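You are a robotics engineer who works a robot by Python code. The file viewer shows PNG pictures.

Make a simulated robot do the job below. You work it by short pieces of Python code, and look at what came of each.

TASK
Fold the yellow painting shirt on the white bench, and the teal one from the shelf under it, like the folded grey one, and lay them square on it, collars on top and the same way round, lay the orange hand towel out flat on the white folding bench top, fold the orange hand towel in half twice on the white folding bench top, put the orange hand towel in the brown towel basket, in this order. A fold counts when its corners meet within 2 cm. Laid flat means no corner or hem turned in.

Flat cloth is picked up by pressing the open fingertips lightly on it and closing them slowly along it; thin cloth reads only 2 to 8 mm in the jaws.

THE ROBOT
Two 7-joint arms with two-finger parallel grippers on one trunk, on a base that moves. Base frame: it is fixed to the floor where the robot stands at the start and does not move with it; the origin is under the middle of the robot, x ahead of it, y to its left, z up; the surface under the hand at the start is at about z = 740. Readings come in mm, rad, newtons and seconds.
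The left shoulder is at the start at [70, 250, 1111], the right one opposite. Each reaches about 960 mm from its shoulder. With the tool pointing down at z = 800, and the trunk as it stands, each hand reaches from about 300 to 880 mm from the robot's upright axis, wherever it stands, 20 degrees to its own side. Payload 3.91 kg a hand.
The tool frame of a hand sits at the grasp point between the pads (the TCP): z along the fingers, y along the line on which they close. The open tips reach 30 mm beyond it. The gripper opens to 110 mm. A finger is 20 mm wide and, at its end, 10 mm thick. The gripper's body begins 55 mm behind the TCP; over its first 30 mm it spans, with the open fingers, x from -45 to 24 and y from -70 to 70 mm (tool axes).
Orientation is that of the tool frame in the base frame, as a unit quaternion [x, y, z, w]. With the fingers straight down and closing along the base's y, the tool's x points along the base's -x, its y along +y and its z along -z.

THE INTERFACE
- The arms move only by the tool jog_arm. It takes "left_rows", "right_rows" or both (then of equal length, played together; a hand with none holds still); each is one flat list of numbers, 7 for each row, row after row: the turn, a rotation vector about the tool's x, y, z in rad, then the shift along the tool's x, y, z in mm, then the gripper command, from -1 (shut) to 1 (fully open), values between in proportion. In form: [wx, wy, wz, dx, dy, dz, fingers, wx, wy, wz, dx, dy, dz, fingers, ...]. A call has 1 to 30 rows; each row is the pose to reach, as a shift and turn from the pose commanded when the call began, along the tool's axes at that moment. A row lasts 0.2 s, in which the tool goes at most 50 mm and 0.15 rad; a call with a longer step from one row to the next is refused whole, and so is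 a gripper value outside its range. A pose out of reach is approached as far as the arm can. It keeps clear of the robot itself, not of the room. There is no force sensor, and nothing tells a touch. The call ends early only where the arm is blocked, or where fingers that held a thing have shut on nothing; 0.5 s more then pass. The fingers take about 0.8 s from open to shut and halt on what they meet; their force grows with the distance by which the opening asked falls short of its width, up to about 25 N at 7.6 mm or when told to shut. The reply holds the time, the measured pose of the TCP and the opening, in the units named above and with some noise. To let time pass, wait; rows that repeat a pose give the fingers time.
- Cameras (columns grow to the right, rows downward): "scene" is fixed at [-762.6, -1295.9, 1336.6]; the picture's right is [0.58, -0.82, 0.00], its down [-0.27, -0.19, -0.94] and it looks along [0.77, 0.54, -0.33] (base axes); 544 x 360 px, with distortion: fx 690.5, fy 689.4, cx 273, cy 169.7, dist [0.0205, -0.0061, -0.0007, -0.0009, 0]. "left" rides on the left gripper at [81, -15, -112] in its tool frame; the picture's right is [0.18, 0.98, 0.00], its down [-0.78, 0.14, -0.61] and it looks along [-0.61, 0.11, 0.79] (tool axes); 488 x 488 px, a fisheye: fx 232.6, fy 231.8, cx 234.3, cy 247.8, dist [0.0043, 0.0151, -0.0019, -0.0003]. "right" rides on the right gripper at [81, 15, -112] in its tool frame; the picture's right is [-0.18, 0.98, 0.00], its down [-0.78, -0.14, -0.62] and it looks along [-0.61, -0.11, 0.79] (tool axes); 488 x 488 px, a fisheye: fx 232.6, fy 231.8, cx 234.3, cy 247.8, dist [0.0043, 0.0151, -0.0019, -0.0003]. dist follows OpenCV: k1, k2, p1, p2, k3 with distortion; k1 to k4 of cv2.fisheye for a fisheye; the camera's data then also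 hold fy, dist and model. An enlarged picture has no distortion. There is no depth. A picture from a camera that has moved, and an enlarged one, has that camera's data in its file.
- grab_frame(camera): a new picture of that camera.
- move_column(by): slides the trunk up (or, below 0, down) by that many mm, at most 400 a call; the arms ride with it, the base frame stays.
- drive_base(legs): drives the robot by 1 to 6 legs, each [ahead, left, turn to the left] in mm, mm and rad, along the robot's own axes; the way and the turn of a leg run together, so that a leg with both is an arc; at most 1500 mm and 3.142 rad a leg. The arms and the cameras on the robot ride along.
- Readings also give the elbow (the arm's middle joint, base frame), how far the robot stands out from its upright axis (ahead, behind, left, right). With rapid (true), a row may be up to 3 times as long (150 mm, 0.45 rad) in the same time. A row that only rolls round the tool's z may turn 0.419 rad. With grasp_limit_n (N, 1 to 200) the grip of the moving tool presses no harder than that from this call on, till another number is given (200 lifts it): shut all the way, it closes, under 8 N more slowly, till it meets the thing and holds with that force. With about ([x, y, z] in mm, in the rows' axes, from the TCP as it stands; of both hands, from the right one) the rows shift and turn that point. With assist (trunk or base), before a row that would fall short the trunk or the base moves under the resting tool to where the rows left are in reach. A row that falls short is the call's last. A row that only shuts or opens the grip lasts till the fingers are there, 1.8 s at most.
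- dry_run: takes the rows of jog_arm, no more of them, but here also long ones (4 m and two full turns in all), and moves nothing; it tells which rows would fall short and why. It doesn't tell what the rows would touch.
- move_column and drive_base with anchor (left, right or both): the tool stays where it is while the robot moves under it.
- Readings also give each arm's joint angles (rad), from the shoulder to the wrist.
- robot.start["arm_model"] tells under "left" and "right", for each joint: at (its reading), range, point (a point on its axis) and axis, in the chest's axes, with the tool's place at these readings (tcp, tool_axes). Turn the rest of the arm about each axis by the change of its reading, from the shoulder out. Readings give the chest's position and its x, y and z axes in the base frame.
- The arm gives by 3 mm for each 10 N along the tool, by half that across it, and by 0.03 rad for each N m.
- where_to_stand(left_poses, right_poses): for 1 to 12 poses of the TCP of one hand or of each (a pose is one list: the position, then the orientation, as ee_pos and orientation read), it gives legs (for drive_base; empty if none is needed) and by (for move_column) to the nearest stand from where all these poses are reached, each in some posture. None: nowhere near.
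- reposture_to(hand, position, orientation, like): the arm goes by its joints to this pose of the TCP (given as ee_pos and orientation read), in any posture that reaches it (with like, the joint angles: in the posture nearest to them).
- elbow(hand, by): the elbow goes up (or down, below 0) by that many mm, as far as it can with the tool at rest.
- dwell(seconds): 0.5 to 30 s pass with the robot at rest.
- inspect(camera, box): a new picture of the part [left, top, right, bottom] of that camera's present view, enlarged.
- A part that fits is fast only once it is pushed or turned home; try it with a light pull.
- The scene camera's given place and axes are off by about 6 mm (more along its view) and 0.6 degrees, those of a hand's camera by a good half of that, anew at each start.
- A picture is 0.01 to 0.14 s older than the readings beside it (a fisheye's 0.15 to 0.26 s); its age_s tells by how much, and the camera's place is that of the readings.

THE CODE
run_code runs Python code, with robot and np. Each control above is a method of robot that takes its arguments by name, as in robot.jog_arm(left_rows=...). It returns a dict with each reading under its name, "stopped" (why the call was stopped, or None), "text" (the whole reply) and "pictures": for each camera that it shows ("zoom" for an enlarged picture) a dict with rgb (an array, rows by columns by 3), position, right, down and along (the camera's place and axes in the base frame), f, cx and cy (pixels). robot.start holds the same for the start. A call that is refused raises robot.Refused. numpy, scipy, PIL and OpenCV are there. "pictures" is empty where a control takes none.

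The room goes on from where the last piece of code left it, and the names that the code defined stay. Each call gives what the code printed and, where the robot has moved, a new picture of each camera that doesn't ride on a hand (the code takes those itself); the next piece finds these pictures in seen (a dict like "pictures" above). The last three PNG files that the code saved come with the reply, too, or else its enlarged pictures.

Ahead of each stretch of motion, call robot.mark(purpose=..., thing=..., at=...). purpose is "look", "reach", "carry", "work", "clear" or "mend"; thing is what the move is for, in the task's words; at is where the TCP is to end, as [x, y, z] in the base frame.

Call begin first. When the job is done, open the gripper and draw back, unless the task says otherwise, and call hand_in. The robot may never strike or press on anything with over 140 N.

Request:
begin()

```text
The code runs in /workdir/runs/start0.
time: 0.0
left_ee_pos: [544.0, -27.2, 985.7]
left_orientation: [-0.003, 1.0, 0.003, 0.0]
left_grip_width: 110.1
left_joint angles: [1.613, 0.258, -1.452, 1.66, 1.62, -1.698, 1.414]
left_elbow: [460.9, 332.9, 1130.1]
right_ee_pos: [394.6, -602.3, 1084.0]
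right_orientation: [0.001, 1.0, 0.001, 0.003]
right_grip_width: 110.1
right_joint angles: [0.464, 1.965, -0.349, 1.829, 1.948, -1.611, 0.112]
right_elbow: [21.1, -621.9, 1252.1]
trunk travel left (down, up): [-546.0, 394.0]
robot x, y, heading: [-0.4, 0.9, -0.002]
stands out: [590.0, 290.0, 390.0, 700.0]
chest position: [3.1, -2.2, 1111.2]
chest axes: [[1.0, 0.0001, -0.0031], [0.0, 1.0, 0.0019], [0.0031, -0.0019, 1.0]]
at 0 s; pictures: scene
```

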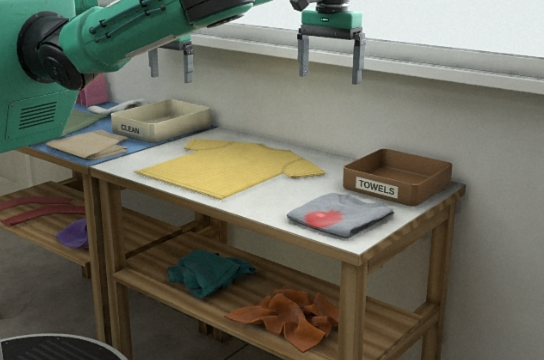

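```python
import cv2, os
from PIL import Image
print(os.getcwd())
print({k:(v if k not in('pictures',) else list(v.keys())) for k,v in robot.start.items()})
L=robot.grab_frame(camera='left'); R=robot.grab_frame(camera='right')
print(L['text'])
for k,v in L['pictures']['left'].items():
    if k!='rgb': print(k,v)
def save(p,name,s=2):
    Image.fromarray(p['rgb']).resize((p['rgb'].shape[1]*s,p['rgb'].shape[0]*s),Image.LANCZOS).save(name)
save(L['pictures']['left'],'l.png'); save(R['pictures']['right'],'r.png')
Z=robot.inspect(camera='scene',box=[100,90,480,360])
save(Z['pictures']['zoom'],'z.png',1)
print({k:v for k,v in Z['pictures']['zoom'].items() if k!='rgb'},Z['pictures']['zoom']['rgb'].shape)
```

```text
/workdir/runs/start0
{'stopped': None, 'text': 'time: 0.0\nleft_ee_pos: [544.0, -27.2, 985.7]\nleft_orientation: [-0.003, 1.0, 0.003, 0.0]\nleft_grip_width: 110.1\nleft_joint angles: [1.613, 0.258, -1.452, 1.66, 1.62, -1.698, 1.414]\nleft_elbow: [460.9, 332.9, 1130.1]\nright_ee_pos: [394.6, -602.3, 1084.0]\nright_orientation: [0.001, 1.0, 0.001, 0.003]\nright_grip_width: 110.1\nright_joint angles: [0.464, 1.965, -0.349, 1.829, 1.948, -1.611, 0.112]\nright_elbow: [21.1, -621.9, 1252.1]\ntrunk travel left (down, up): [-546.0, 394.0]\nrobot x, y, heading: [-0.4, 0.9, -0.002]\nstands out: [590.0, 290.0, 390.0, 700.0]\nchest position: [3.1, -2.2, 1111.2]\nchest axes: [[1.0, 0.0001, -0.0031], [0.0, 1.0, 0.0019], [0.0031, -0.0019, 1.0]]', 'time': 0.0, 'left_ee_pos': [544.0, -27.2, 985.7], 'left_orientation': [-0.003, 1.0, 0.003, 0.0], 'left_grip_width': 110.1, 'left_joint angles': [1.613, 0.258, -1.452, 1.66, 1.62, -1.698, 1.414], 'left_elbow': [460.9, 332.9, 1130.1], 'right_ee_pos': [394.6, -602.3, 1084.0], 'right_orientation': [0.001, 1.0, 0.001, 0.003], 'right_grip_width':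 110.1, 'right_joint angles': [0.464, 1.965, -0.349, 1.829, 1.948, -1.611, 0.112], 'right_elbow': [21.1, -621.9, 1252.1], 'trunk travel left (down, up)': [-546.0, 394.0], 'robot x, y, heading': [-0.4, 0.9, -0.002], 'stands out': [590.0, 290.0, 390.0, 700.0], 'chest position': [3.1, -2.2, 1111.2], 'chest axes': [[1.0, 0.0001, -0.0031], [0.0, 1.0, 0.0019], [0.0031, -0.0019, 1.0]], 'pictures': ['scene', 'right', 'left'], 'arm_model': {'left': {'at': [1.61286, 0.25848, -1.45176, 1.66051, 1.62054, -1.69855, 1.41407], 'range': [[-1.15192, 2.96706], [-0.40143, 2.56563], [-2.56563, 2.56563], [0.03491, 2.51327], [-2.86234, 2.86234], [-2.00713, 2.00713], [-3.00197, 3.00197]], 'point': [[66.6, 176.6, 0.2], [66.6, 252.2, 0.0], [182.5, 282.8, 5.2], [457.9, 335.2, 19.9], [496.6, 222.7, 36.1], [537.0, -23.5, 68.2], [537.3, -23.5, 13.2]], 'axis': [[0.0, -1.0, 0.0019], [-0.0451, 0.0019, 0.999], [-0.9658, -0.2557, -0.0431], [0.0751, -0.1167, -0.9903], [-0.1607, 0.9787, -0.1275], [-0.9867, -0.1627, -0.0055], [-0.0055, -0.0008, 1.0]], 'slides': [False, False, False, False, False, False, False], 'tcp': [538.0, -23.4, -121.8], 'tool_axes': [[-1.0, -0.0067, -0.0055], [-0.0067, 1.0, 0.0007], [0.0055, 0.0008, -1.0]]}, 'right': {'at': [0.46478, 1.96594, -0.34837, 1.82858, 1.94726, -1.61024, 0.11083], 'range': [[-1.15192, 2.96706], [-0.40143, 2.56563], [-2.56563, 2.56563], [0.03491, 2.51327], [-2.86234, 2.86234], [-2.00713, 2.00713], [-3.00197, 3.00197]], 'point': [[66.6, -172.2, 0.9], [66.6, -247.8, 1.0], [45.8, -358.5, 42.5], [16.8, -619.4, 142.0], [136.0, -625.1, 155.4], [385.8, -597.8, 168.0], [386.4, -597.9, 113.0]], 'axis': [[0.0, -1.0, 0.0019], [-0.8925, -0.0009, -0.451], [-0.1736, -0.9223, 0.3453], [-0.0866, 0.3636, 0.9275], [0.9928, 0.1084, 0.0502], [0.1084, -0.9941, 0.0034], [0.0111, -0.0023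, -0.9999]], 'slides': [False, False, False, False, False, False, False], 'tcp': [387.9, -598.2, -22.0], 'tool_axes': [[-0.9999, 0.0022, -0.0111], [0.0023, 1.0, -0.0022], [0.0111, -0.0023, -0.9999]]}}}
taken
position [ 463.1  -42.5 1098.5]
right [-0.1851  0.9827  0.0039]
down [0.7742 0.1434 0.6166]
along [ 0.6054  0.1172 -0.7873]
f 232.6
cx 234.3
cy 247.8
fy 231.8
dist [ 0.0043  0.0151 -0.0019 -0.0003]
model fisheye
age_s 0.18
{'position': array([ -762.6, -1295.9,  1336.6]), 'right': array([ 0.5765, -0.8171,  0.    ]), 'down': array([-0.2735, -0.193 , -0.9423]), 'along': array([ 0.77  ,  0.5432, -0.3347]), 'f': 915.8, 'cx': 249.3, 'cy': 105.7, 'age_s': 0.089} (358, 544, 3)
at 0 s; pictures: l.png, r.png, z.png
```

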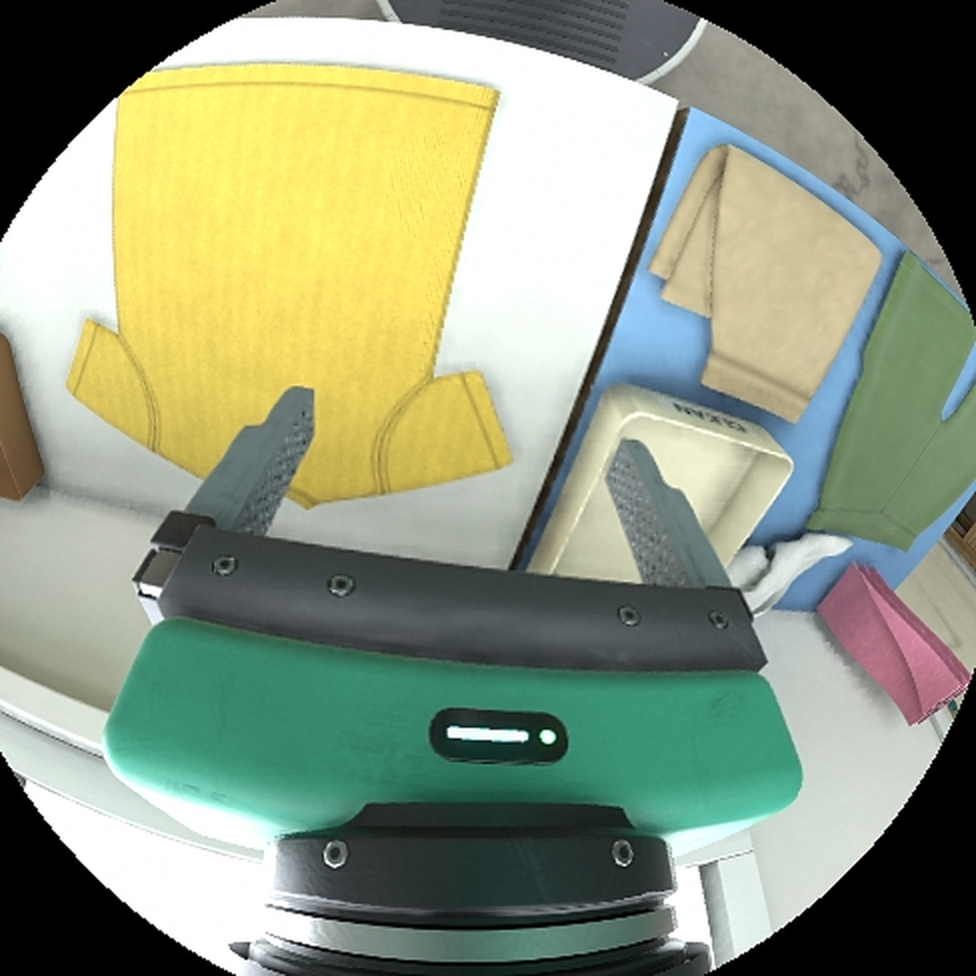

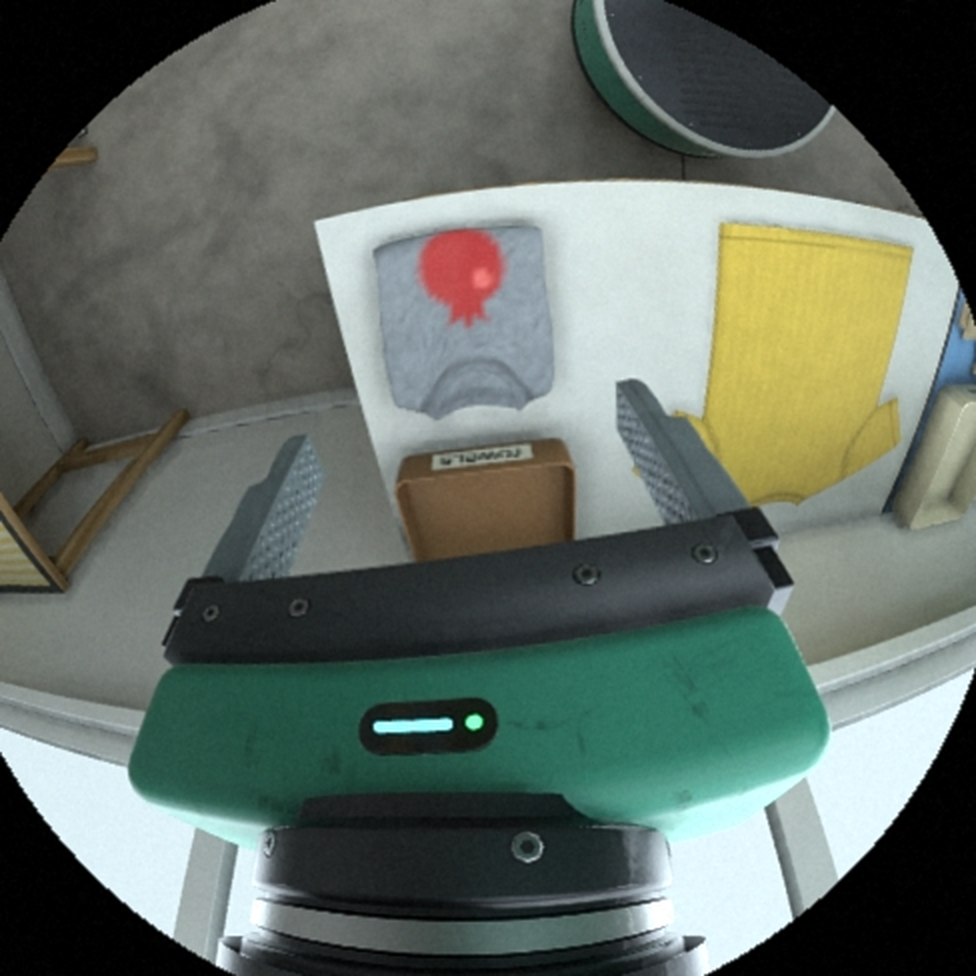

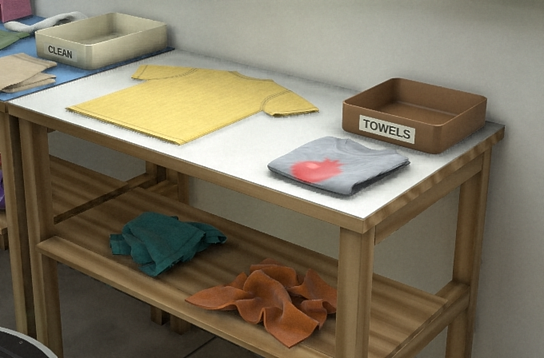

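```python
helpers = r'''
import numpy as np, cv2
from PIL import Image, ImageDraw
from scipy.spatial.transform import Rotation as Rot, Slerp
def save(p,name,s=2):
    a=p['rgb'] if isinstance(p,dict) else p
    Image.fromarray(a).resize((int(a.shape[1]*s),int(a.shape[0]*s)),Image.LANCZOS).save(name)
def camR(p): return np.array([p['right'],p['down'],p['along']],float)
def proj(p,P):
    P=np.asarray(P,float); sh=P.shape[:-1]; P=P.reshape(-1,3)
    c=(P-np.array(p['position']))@camR(p).T
    fx=p['f']; fy=p.get('fy',fx); d=p.get('dist',None)
    if p.get('model')=='fisheye':
        r=np.hypot(c[:,0],c[:,1])+1e-9; th=np.arctan2(r,c[:,2])
        td=th*(1+d[0]*th**2+d[1]*th**4+d[2]*th**6+d[3]*th**8)
        u=fx*td*c[:,0]/r+p['cx']; v=fy*td*c[:,1]/r+p['cy']
        u[th>1.5]=-1e4
    else:
        x=c[:,0]/c[:,2]; y=c[:,1]/c[:,2]
        if d is not None and len(d)>=4:
            r2=x*x+y*y; k=1+d[0]*r2+d[1]*r2*r2
            x,y=x*k+2*d[2]*x*y+d[3]*(r2+2*x*x), y*k+d[2]*(r2+2*y*y)+2*d[3]*x*y
        u=fx*x+p['cx']; v=fy*y+p['cy']; u[c[:,2]<=0]=-1e4
    return np.stack([u,v],-1).reshape(sh+(2,))
def ray(p,u,v):
    fx=p['f']; fy=p.get('fy',fx); d=p.get('dist',None)
    x=(u-p['cx'])/fx; y=(v-p['cy'])/fy
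    if p.get('model')=='fisheye':
        td=np.hypot(x,y)+1e-12; th=td
        for i in range(20): th=td/(1+d[0]*th**2+d[1]*th**4+d[2]*th**6+d[3]*th**8)
        c=np.array([np.sin(th)*x/td,np.sin(th)*y/td,np.cos(th)])
    else:
        if d is not None and len(d)>=4:
            x,y=cv2.undistortPoints(np.array([[[x,y]]]),np.eye(3),np.array(d,float))[0,0]
        c=np.array([x,y,1.]); c/=np.linalg.norm(c)
    return c@camR(p)
def hit(p,u,v,z):
    r=ray(p,u,v); o=np.array(p['position'],float); return o+r*(z-o[2])/r[2]
def tri(obs):
    A=np.zeros((3,3)); b=np.zeros(3)
    for p,u,v in obs:
        r=ray(p,u,v); M=np.eye(3)-np.outer(r,r); A+=M; b+=M@np.array(p['position'],float)
    X=np.linalg.solve(A,b)
    return X,[round(float(np.linalg.norm(np.cross(X-np.array(p['position']),ray(p,u,v)))),1) for p,u,v in obs]
def ortho(p,z,xr,yr,s=1.0,name=None,grid=50,pts=None):
    # picture: up = +x, right = -y
    xs=np.arange(xr[1],xr[0],-1/s); ys=np.arange(yr[1],yr[0],-1/s)
    X,Y=np.meshgrid(xs,ys,indexing='ij')
    uv=proj(p,np.stack([X,Y,np.full_like(X,z)],-1)).astype(np.float32)
    im=cv2.remap(p['rgb'],uv[...,0],uv[...,1],cv2.INTER_CUBIC)
    if name:
        I=Image.fromarray(im); D=ImageDraw.Draw(I,'RGBA')
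        if grid:
            for x in np.arange(np.ceil(xr[0]/grid)*grid,xr[1],grid):
                r=(xr[1]-x)*s; D.line([(0,r),(im.shape[1],r)],fill=(0,0,255,55)); D.text((2,r-11),str(int(x)),fill=(255,0,0,255))
            for y in np.arange(np.ceil(yr[0]/grid)*grid,yr[1],grid):
                c=(yr[1]-y)*s; D.line([(c,0),(c,im.shape[0])],fill=(0,0,255,55)); D.text((c+2,2),str(int(y)),fill=(255,0,0,255))
        for q in (pts if pts is not None else []):
            c=(yr[1]-q[1])*s; r=(xr[1]-q[0])*s; D.ellipse([c-3,r-3,c+3,r+3],outline=(255,0,255,255))
        I.save(name)
    return im
'''
open('helpers.py','w').write(helpers); exec(helpers)
L0=L['pictures']['left']; R0=R['pictures']['right']; S0=robot.grab_frame(camera='scene')['pictures']['scene']
print({k:v for k,v in S0.items() if k!='rgb'})
ortho(L0,740,(250,950),(-750,250),1.1,'ol.png'); ortho(R0,740,(250,950),(-850,150),1.1,'or.png'); ortho(S0,740,(250,950),(-850,150),1.1,'os.png')
```

```text
{'position': array([ -762.6, -1295.9,  1336.6]), 'right': array([ 0.5765, -0.8171,  0.    ]), 'down': array([-0.2735, -0.193 , -0.9423]), 'along': array([ 0.77  ,  0.5432, -0.3347]), 'f': 690.5, 'cx': 273.0, 'cy': 169.7, 'fy': 689.4, 'dist': array([ 0.0205, -0.0061, -0.0007, -0.0009,  0.    ]), 'model': 'radial', 'age_s': 0.089}
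at 0 s; pictures: ol.png, or.png, os.png
```

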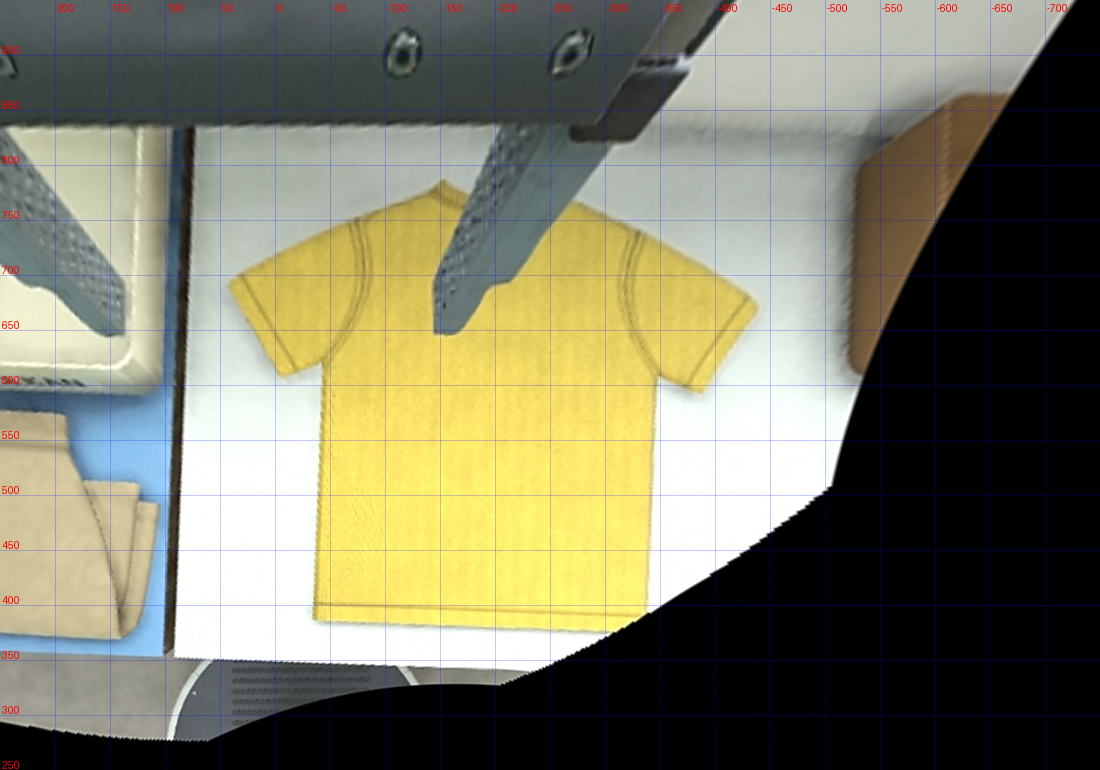

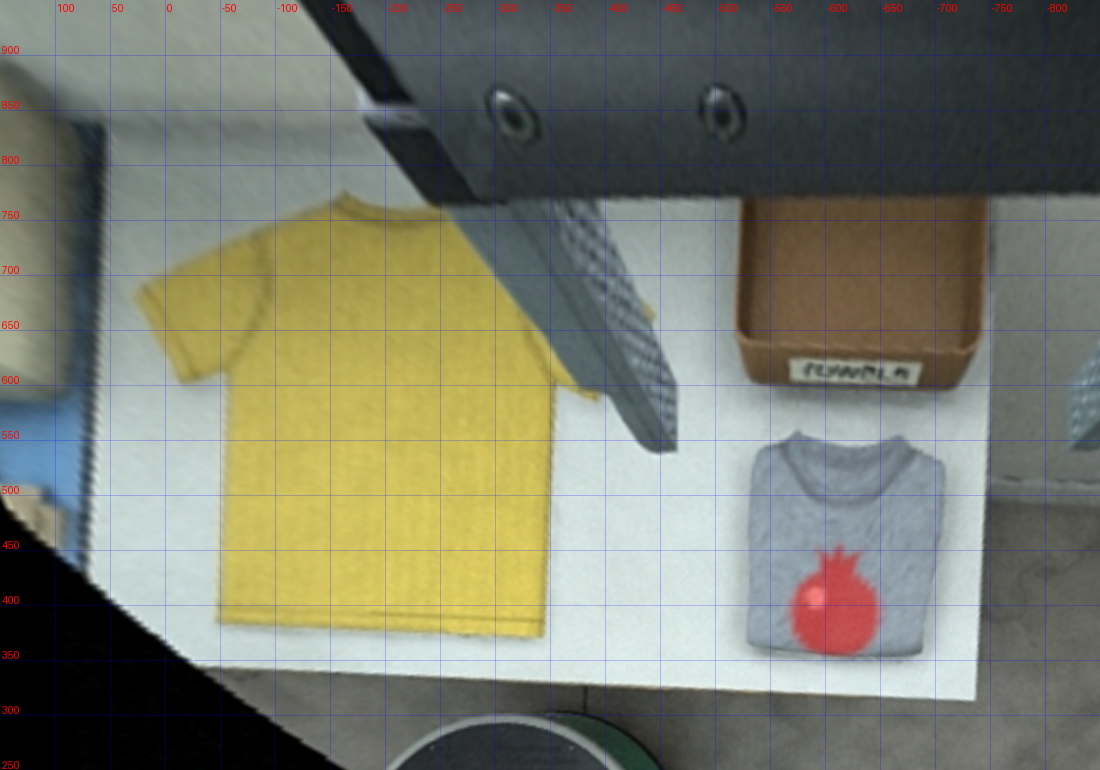

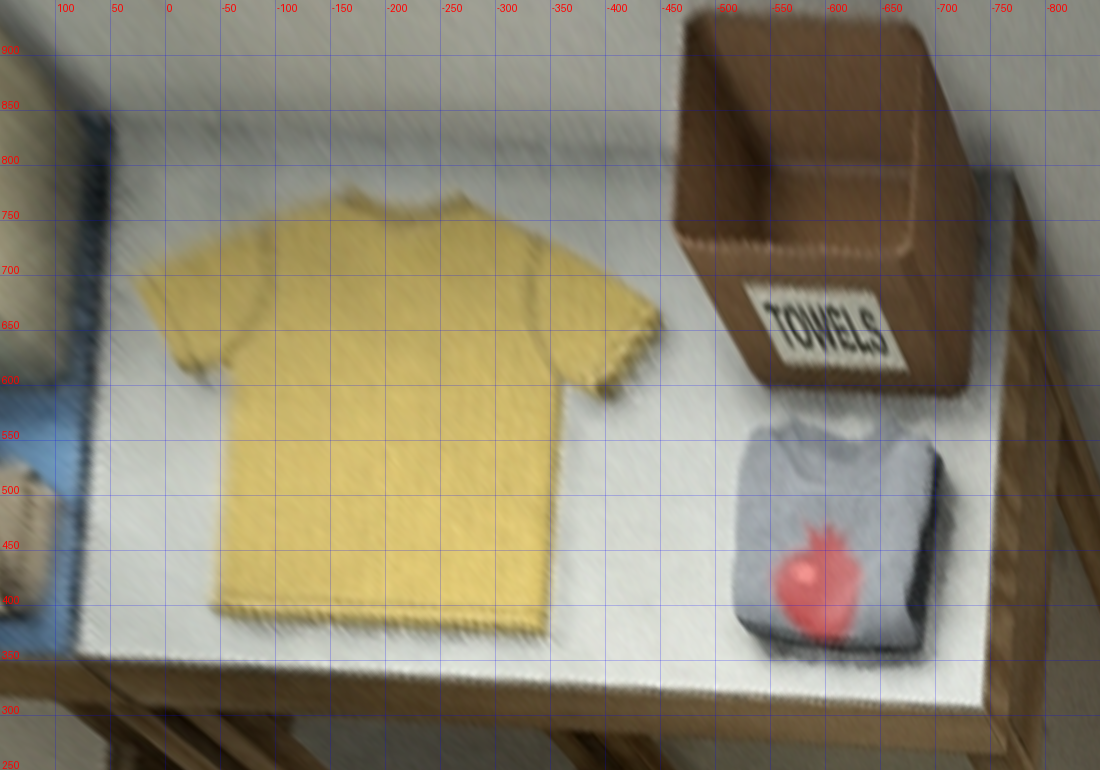

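```python
Zg=robot.inspect(camera='scene',box=[280,175,400,250])['pictures']['zoom']; save(Zg,'a.png',2)
Zr=robot.inspect(camera='right',box=[170,95,295,220])['pictures']['zoom']; save(Zr,'b.png',2)
Zs=robot.inspect(camera='scene',box=[150,230,350,360])['pictures']['zoom']; save(Zs,'c.png',2)
```

```text
at 0 s; pictures: a.png, b.png, c.png
```

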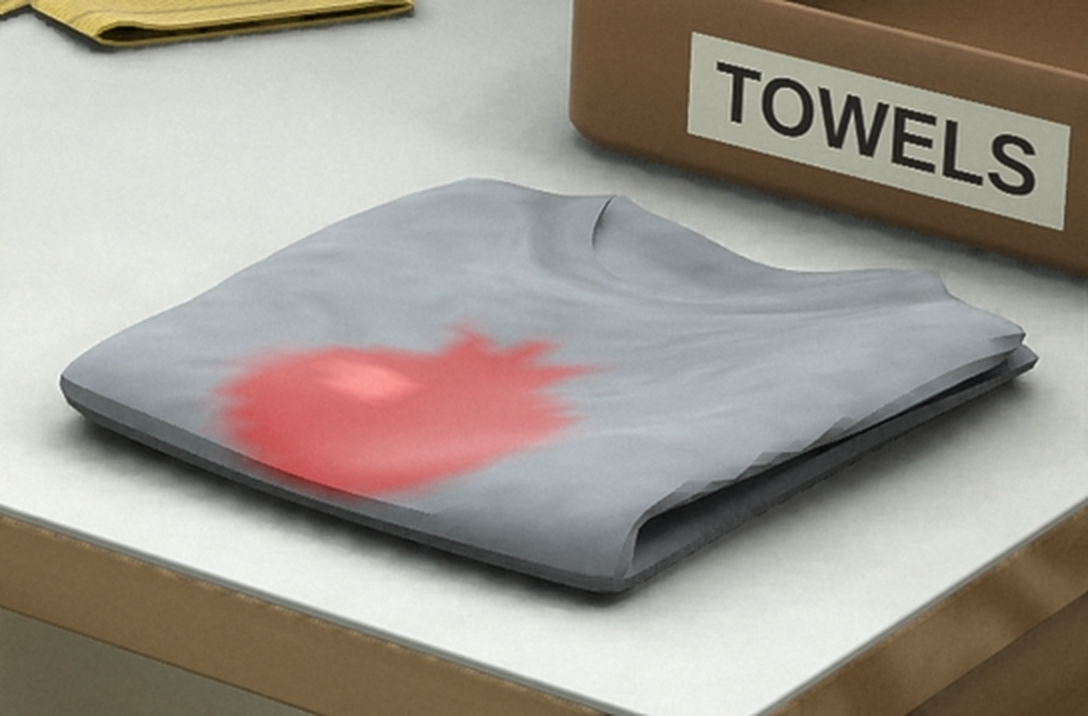

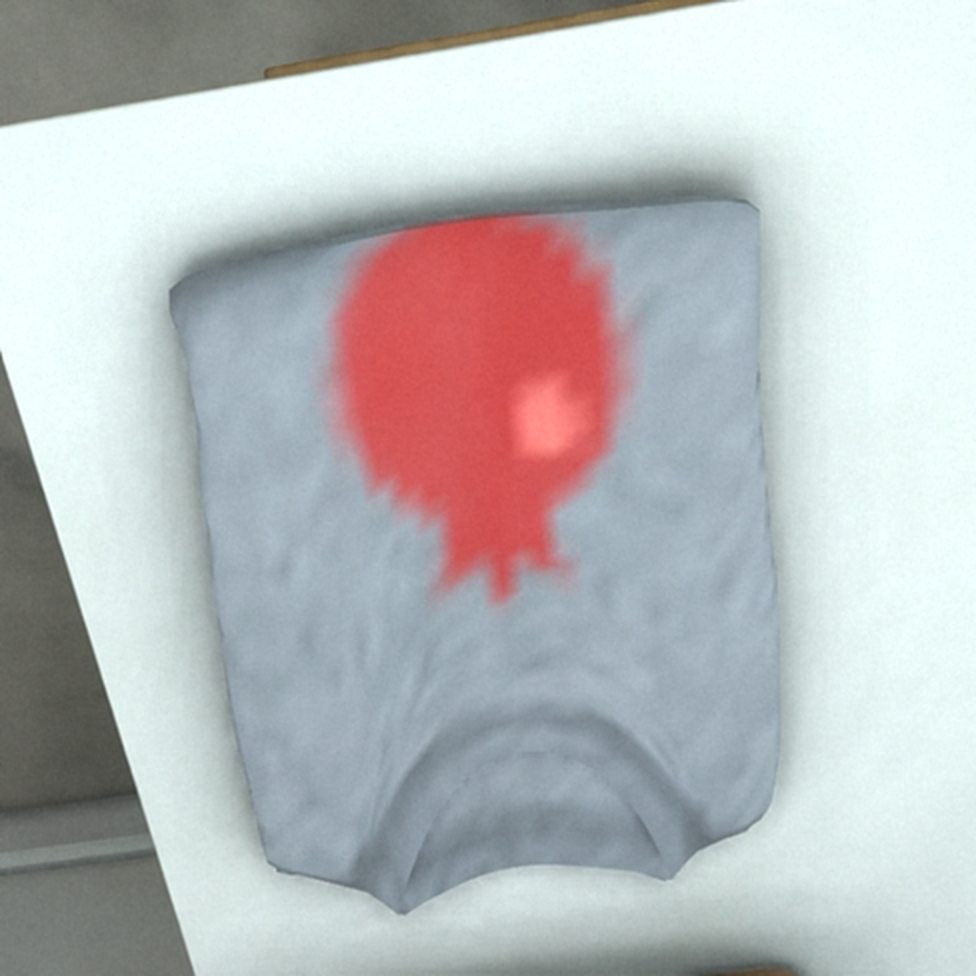

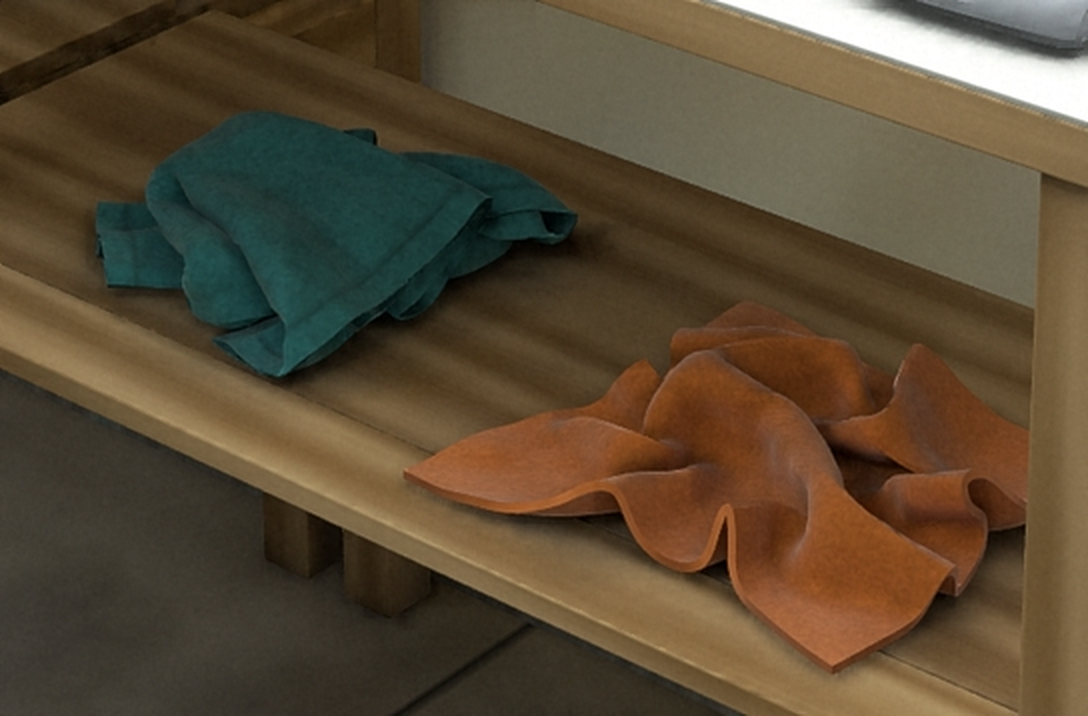

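```python
Zy=robot.inspect(camera='scene',box=[170,120,340,200])['pictures']['zoom']; save(Zy,'a.png',2)
Zy2=robot.inspect(camera='right',box=[320,100,470,265])['pictures']['zoom']; save(Zy2,'b.png',2)
ortho(Zr,757,(330,580),(-740,-490),4,'c.png',grid=20)
```

```text
at 0 s; pictures: a.png, b.png, c.png
```

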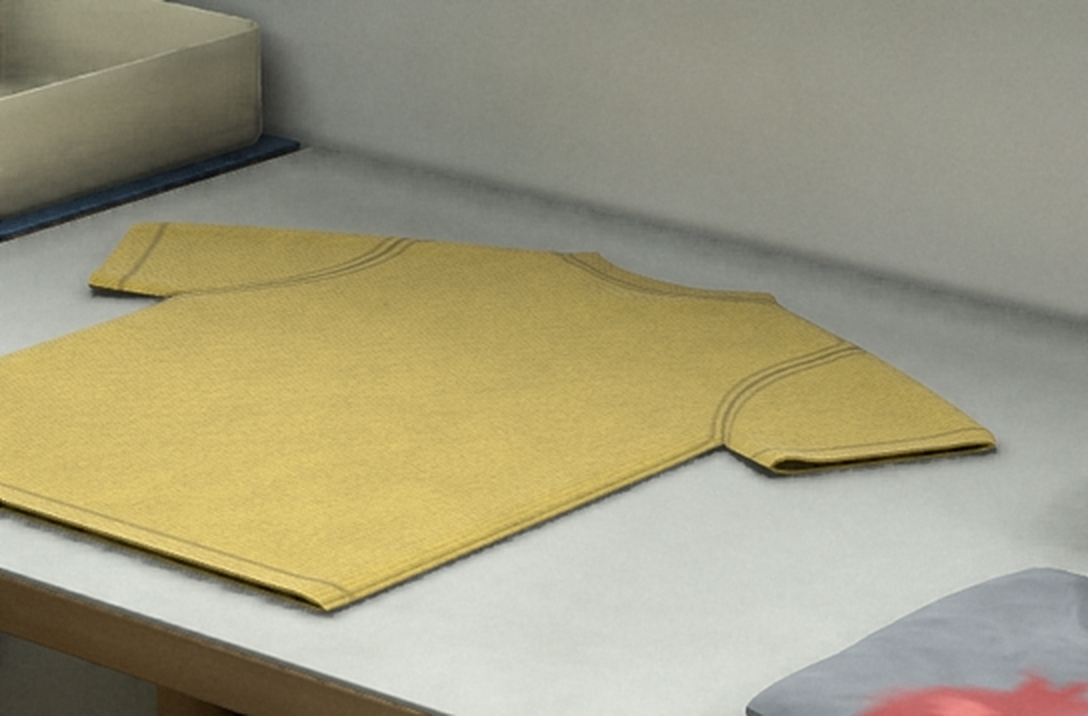

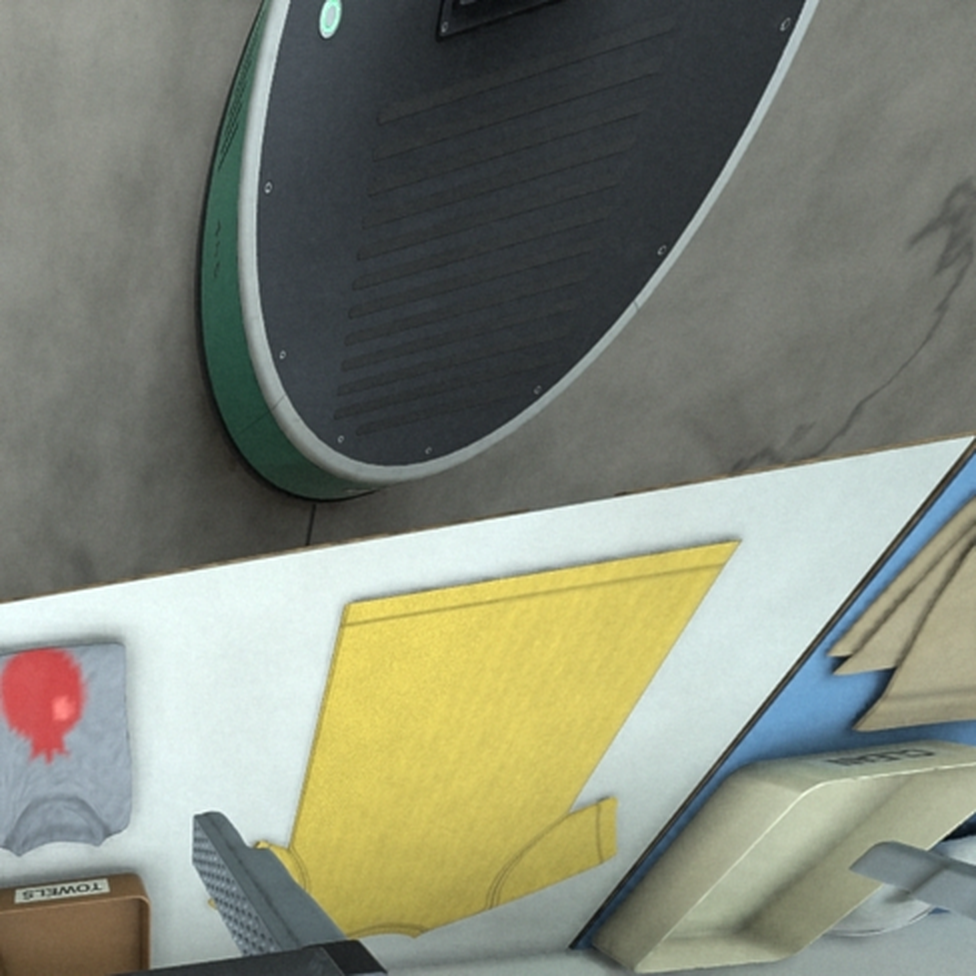

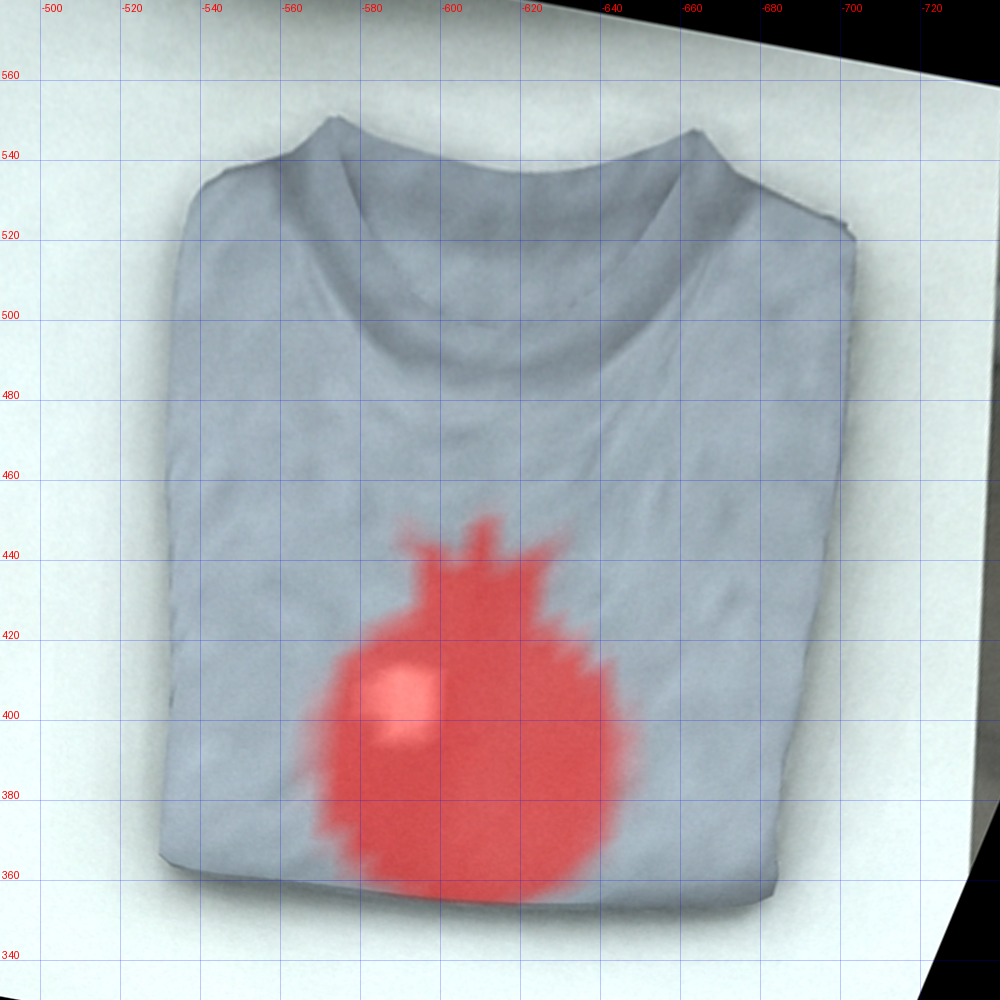

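```python
h=lambda p,u,v,s=2:(p,(u+0.5)/s-0.5,(v+0.5)/s-0.5)
pts={'hemL':[h(L0,498,91),h(Zy2,740,541)],
'hemR':[h(Zy2,345,604),h(Zy,331,609)],
'slvLtop':[h(L0,511,463),h(Zy2,616,854),h(Zy,133,223)],
'slvLbot':[h(L0,479,371),h(Zy2,615,797),h(Zy,90,285)],
'slvRtop':[h(L0,66,384),h(Zy,996,442)],
'slvRbot':[h(L0,87,319),h(Zy2,257,841),h(Zy,775,470)],
'neckL':[h(L0,308,509),h(Zy2,416,938),h(Zy,596,252)],
'pitL':[h(L0,434,377),h(Zy2,570,811),h(Zy,170,295)],
'pitR':[h(L0,119,334),h(Zy2,291,849),h(Zy,722,445)]}
for k,o in pts.items():
    X,e=tri(o); print(k,X.round(1),e,[hit(*q,743)[:2].round(0) for q in o])
Zb=robot.inspect(camera='scene',box=[80,140,400,360])['pictures']['zoom']; save(Zb,'a.png',2)
Zw=robot.inspect(camera='scene',box=[170,0,544,240])['pictures']['zoom']; save(Zw,'b.png',2)
```

```text
hemL [386.2 -35.2 731.3] [0.7, 0.7] [array([388., -35.]), array([385., -49.])]
hemR [ 372.4 -347.3  742.4] [3.1, 3.1] [array([ 371., -345.]), array([ 371., -353.])]
slvLtop [693.9  38.9 735.7] [4.1, 7.2, 7.6] [array([691.,  41.]), array([679.,  26.]), array([685.,  21.])]
slvLbot [610.3  -9.3 736.6] [4.3, 5.1, 8.0] [array([607.,  -6.]), array([601., -18.]), array([604., -26.])]
slvRtop [ 673.1 -445.9  734.8] [2.5, 2.5] [array([ 666., -434.]), array([ 659., -456.])]
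slvRbot [ 593.9 -390.6  735.6] [1.7, 4.5, 3.5] [array([ 593., -383.]), array([ 585., -392.]), array([ 582., -402.])]
neckL [ 792.9 -154.7  731.9] [1.5, 6.4, 7.0] [array([ 783., -150.]), array([ 775., -162.]), array([ 772., -179.])]
pitL [622.6 -45.3 734.4] [4.2, 6.4, 8.3] [array([619., -41.]), array([610., -57.]), array([614., -64.])]
pitR [ 611.1 -351.5  734.3] [0.3, 4.8, 5.0] [array([ 607., -344.]), array([ 603., -352.]), array([ 594., -369.])]
at 0 s; pictures: a.png, b.png
```

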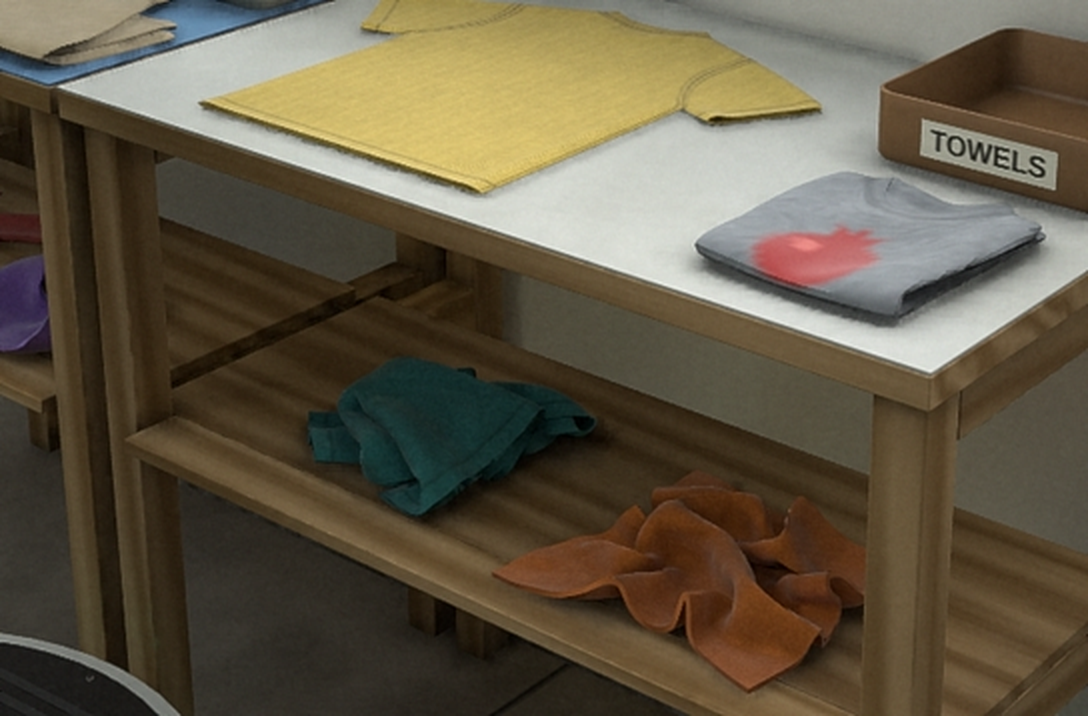

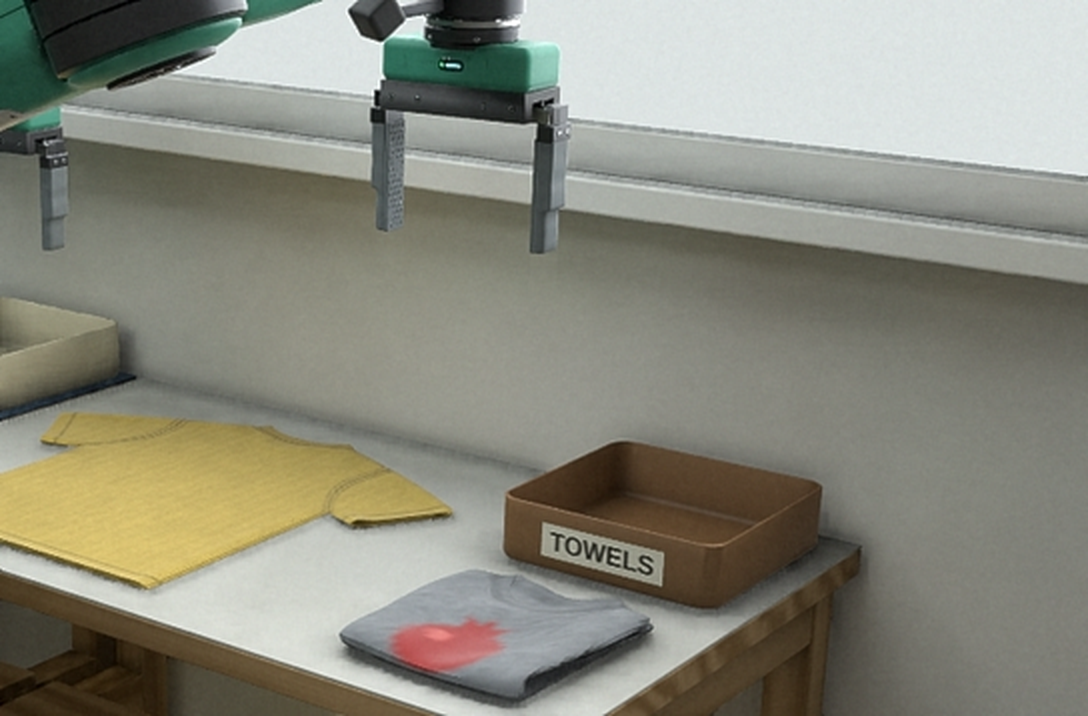

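```python
def plane(p,a,b,s=2):
    r1=ray(*h(p,*a,s)); r2=ray(*h(p,*b,s)); n=np.cross(r1,r2); n/=np.linalg.norm(n); return n,n@np.array(p['position'])
def line2(pl1,pl2,y):
    A=np.array([pl1[0],pl2[0],[0,1,0]]); return np.linalg.solve(A,[pl1[1],pl2[1],y])
sill_s=plane(Zw,(1088,258),(70,113)); sill_r=plane(R0,(950,645),(60,722))
print('sill',line2(sill_s,sill_r,0).round(),line2(sill_s,sill_r,-600).round())
# bench corners
for nm,o in {'FR':[h(Zb,932,373),h(R0,315,221)],'FL':[h(Zb,60,90),h(L0,679,99)]}.items(): print(nm,tri(o))
print('back R',hit(*h(Zw,861,546),735),'back L',hit(*h(Zw,140,378),735))
# shelf: front edge assumed under the bench's front edge
for z in (380,400,420,440,460): print(z,hit(*h(Zb,128,438),z).round(),hit(*h(Zb,740,712),z).round(),hit(*h(Zb,400,303),z).round(),hit(*h(Zb,868,475),z).round())
print('underside',[hit(*h(Zb,930,410),z).round() for z in (700,705,710)])
print('basket rim',[(z,hit(*h(Zw,505,495),z).round(),hit(*h(Zw,715,547),z).round(),hit(*h(Zw,822,485),z).round(),hit(*h(Zw,622,441),z).round()) for z in (795,805)])
model=r'''
AM=robot.start['arm_model']
def fk(side,q,full=False):
    m=AM[side]; R=np.eye(3); t=np.zeros(3); pts=[]; axs=[]
    for i in range(7):
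        p=np.array(m['point'][i]); a=np.array(m['axis'][i]); a=a/np.linalg.norm(a)
        pts.append(R@p+t); axs.append(R@a)
        Ri=Rot.from_rotvec(a*(q[i]-m['at'][i])).as_matrix()
        t=R@(p-Ri@p)+t; R=R@Ri
    P=R@np.array(m['tcp'])+t; T=R@np.array(m['tool_axes']).T
    return (P,T,np.array(pts),np.array(axs)) if full else (P,T)
'''
exec(model)
print(fk('left',robot.start['left_joint angles'],True))
print([m for m in dir(robot) if not m.startswith('_')])
```

```text
sill [ 866.    0. 1007.] [ 942. -600.  978.]
FR (array([ 314.84258462, -737.68340971,  735.4863917 ]), [1.7, 1.7])
FL (array([356.91325957,  86.35144277, 737.93272822]), [7.9, 7.9])
back R [ 806.09739219 -767.79747581  735.        ] back L [852.75649611  55.86544683 735.        ]
380 [428. 114. 380.] [ 397. -556.  380.] [784. 106. 380.] [ 750. -458.  380.]
400 [403.  85. 400.] [ 373. -571.  400.] [752.  76. 400.] [ 718. -475.  400.]
420 [378.  55. 420.] [ 348. -587.  420.] [719.  47. 420.] [ 687. -493.  420.]
440 [354.  26. 440.] [ 324. -602.  440.] [687.  18. 440.] [ 655. -510.  440.]
460 [329.  -4. 460.] [ 300. -618.  460.] [655. -12. 460.] [ 624. -528.  460.]
underside [array([ 335., -729.,  700.]), array([ 327., -733.,  705.]), array([ 318., -738.,  710.])]
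basket rim [(795, array([ 596., -541.,  795.]), array([ 584., -731.,  795.]), array([ 769., -743.,  795.]), array([ 781., -554.,  795.])), (805, array([ 571., -555.,  805.]), array([ 559., -741.,  805.]), array([ 740., -753.,  805.]), array([ 752., -568.,  805.]))]
(array([ 538.17053058,  -23.64167335, -121.82276339]), array([[-9.99996074e-01, -6.73216747e-03,  6.13809665e-03],
       [-6.73319678e-03,  9.99999925e-01,  5.59902246e-04],
       [-6.13650426e-03,  4.55431126e-04, -9.99996450e-01]]), array([[ 6.66000000e+01,  1.76600000e+02,  2.00000000e-01],
       [ 6.66000079e+01,  2.52200000e+02,  5.52326003e-10],
       [ 1.82513925e+02,  2.82744339e+02,  5.21699549e+00],
       [ 4.57937292e+02,  3.35011473e+02,  1.99521840e+01],
       [ 4.96641038e+02,  2.22509390e+02,  3.61287556e+01],
       [ 5.37049287e+02, -2.36960532e+01,  6.81765783e+01],
       [ 5.37384387e+02, -2.37092588e+01,  1.31767826e+01]]), array([[ 0.00000000e+00, -9.99998195e-01,  1.89999657e-03],
       [-4.52389863e-02,  1.89995130e-03,  9.98974386e-01],
       [-9.65911644e-01, -2.55234940e-01, -4.32414290e-02],
       [ 7.51259264e-02, -1.16486927e-01, -9.90346854e-01],
       [-1.60738123e-01,  9.78753686e-01, -1.27296813e-01],
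       [-9.86641044e-01, -1.62795454e-01, -6.09026148e-03],
       [-6.13800185e-03, -5.59893598e-04,  9.99981006e-01]]))
['Refused', 'start']
at 0 s; pictures: none, as the robot has not moved
```

```python
Za=robot.inspect(camera='left',box=[330,380,430,470])['pictures']['zoom']; save(Za,'a.png',2)
Zc=robot.inspect(camera='right',box=[400,270,488,380])['pictures']['zoom']; save(Zc,'b.png',2)
Zd=robot.inspect(camera='left',box=[0,290,100,400])['pictures']['zoom']; save(Zd,'c.png',2)
```

```text
at 0 s; pictures: a.png, b.png, c.png
```

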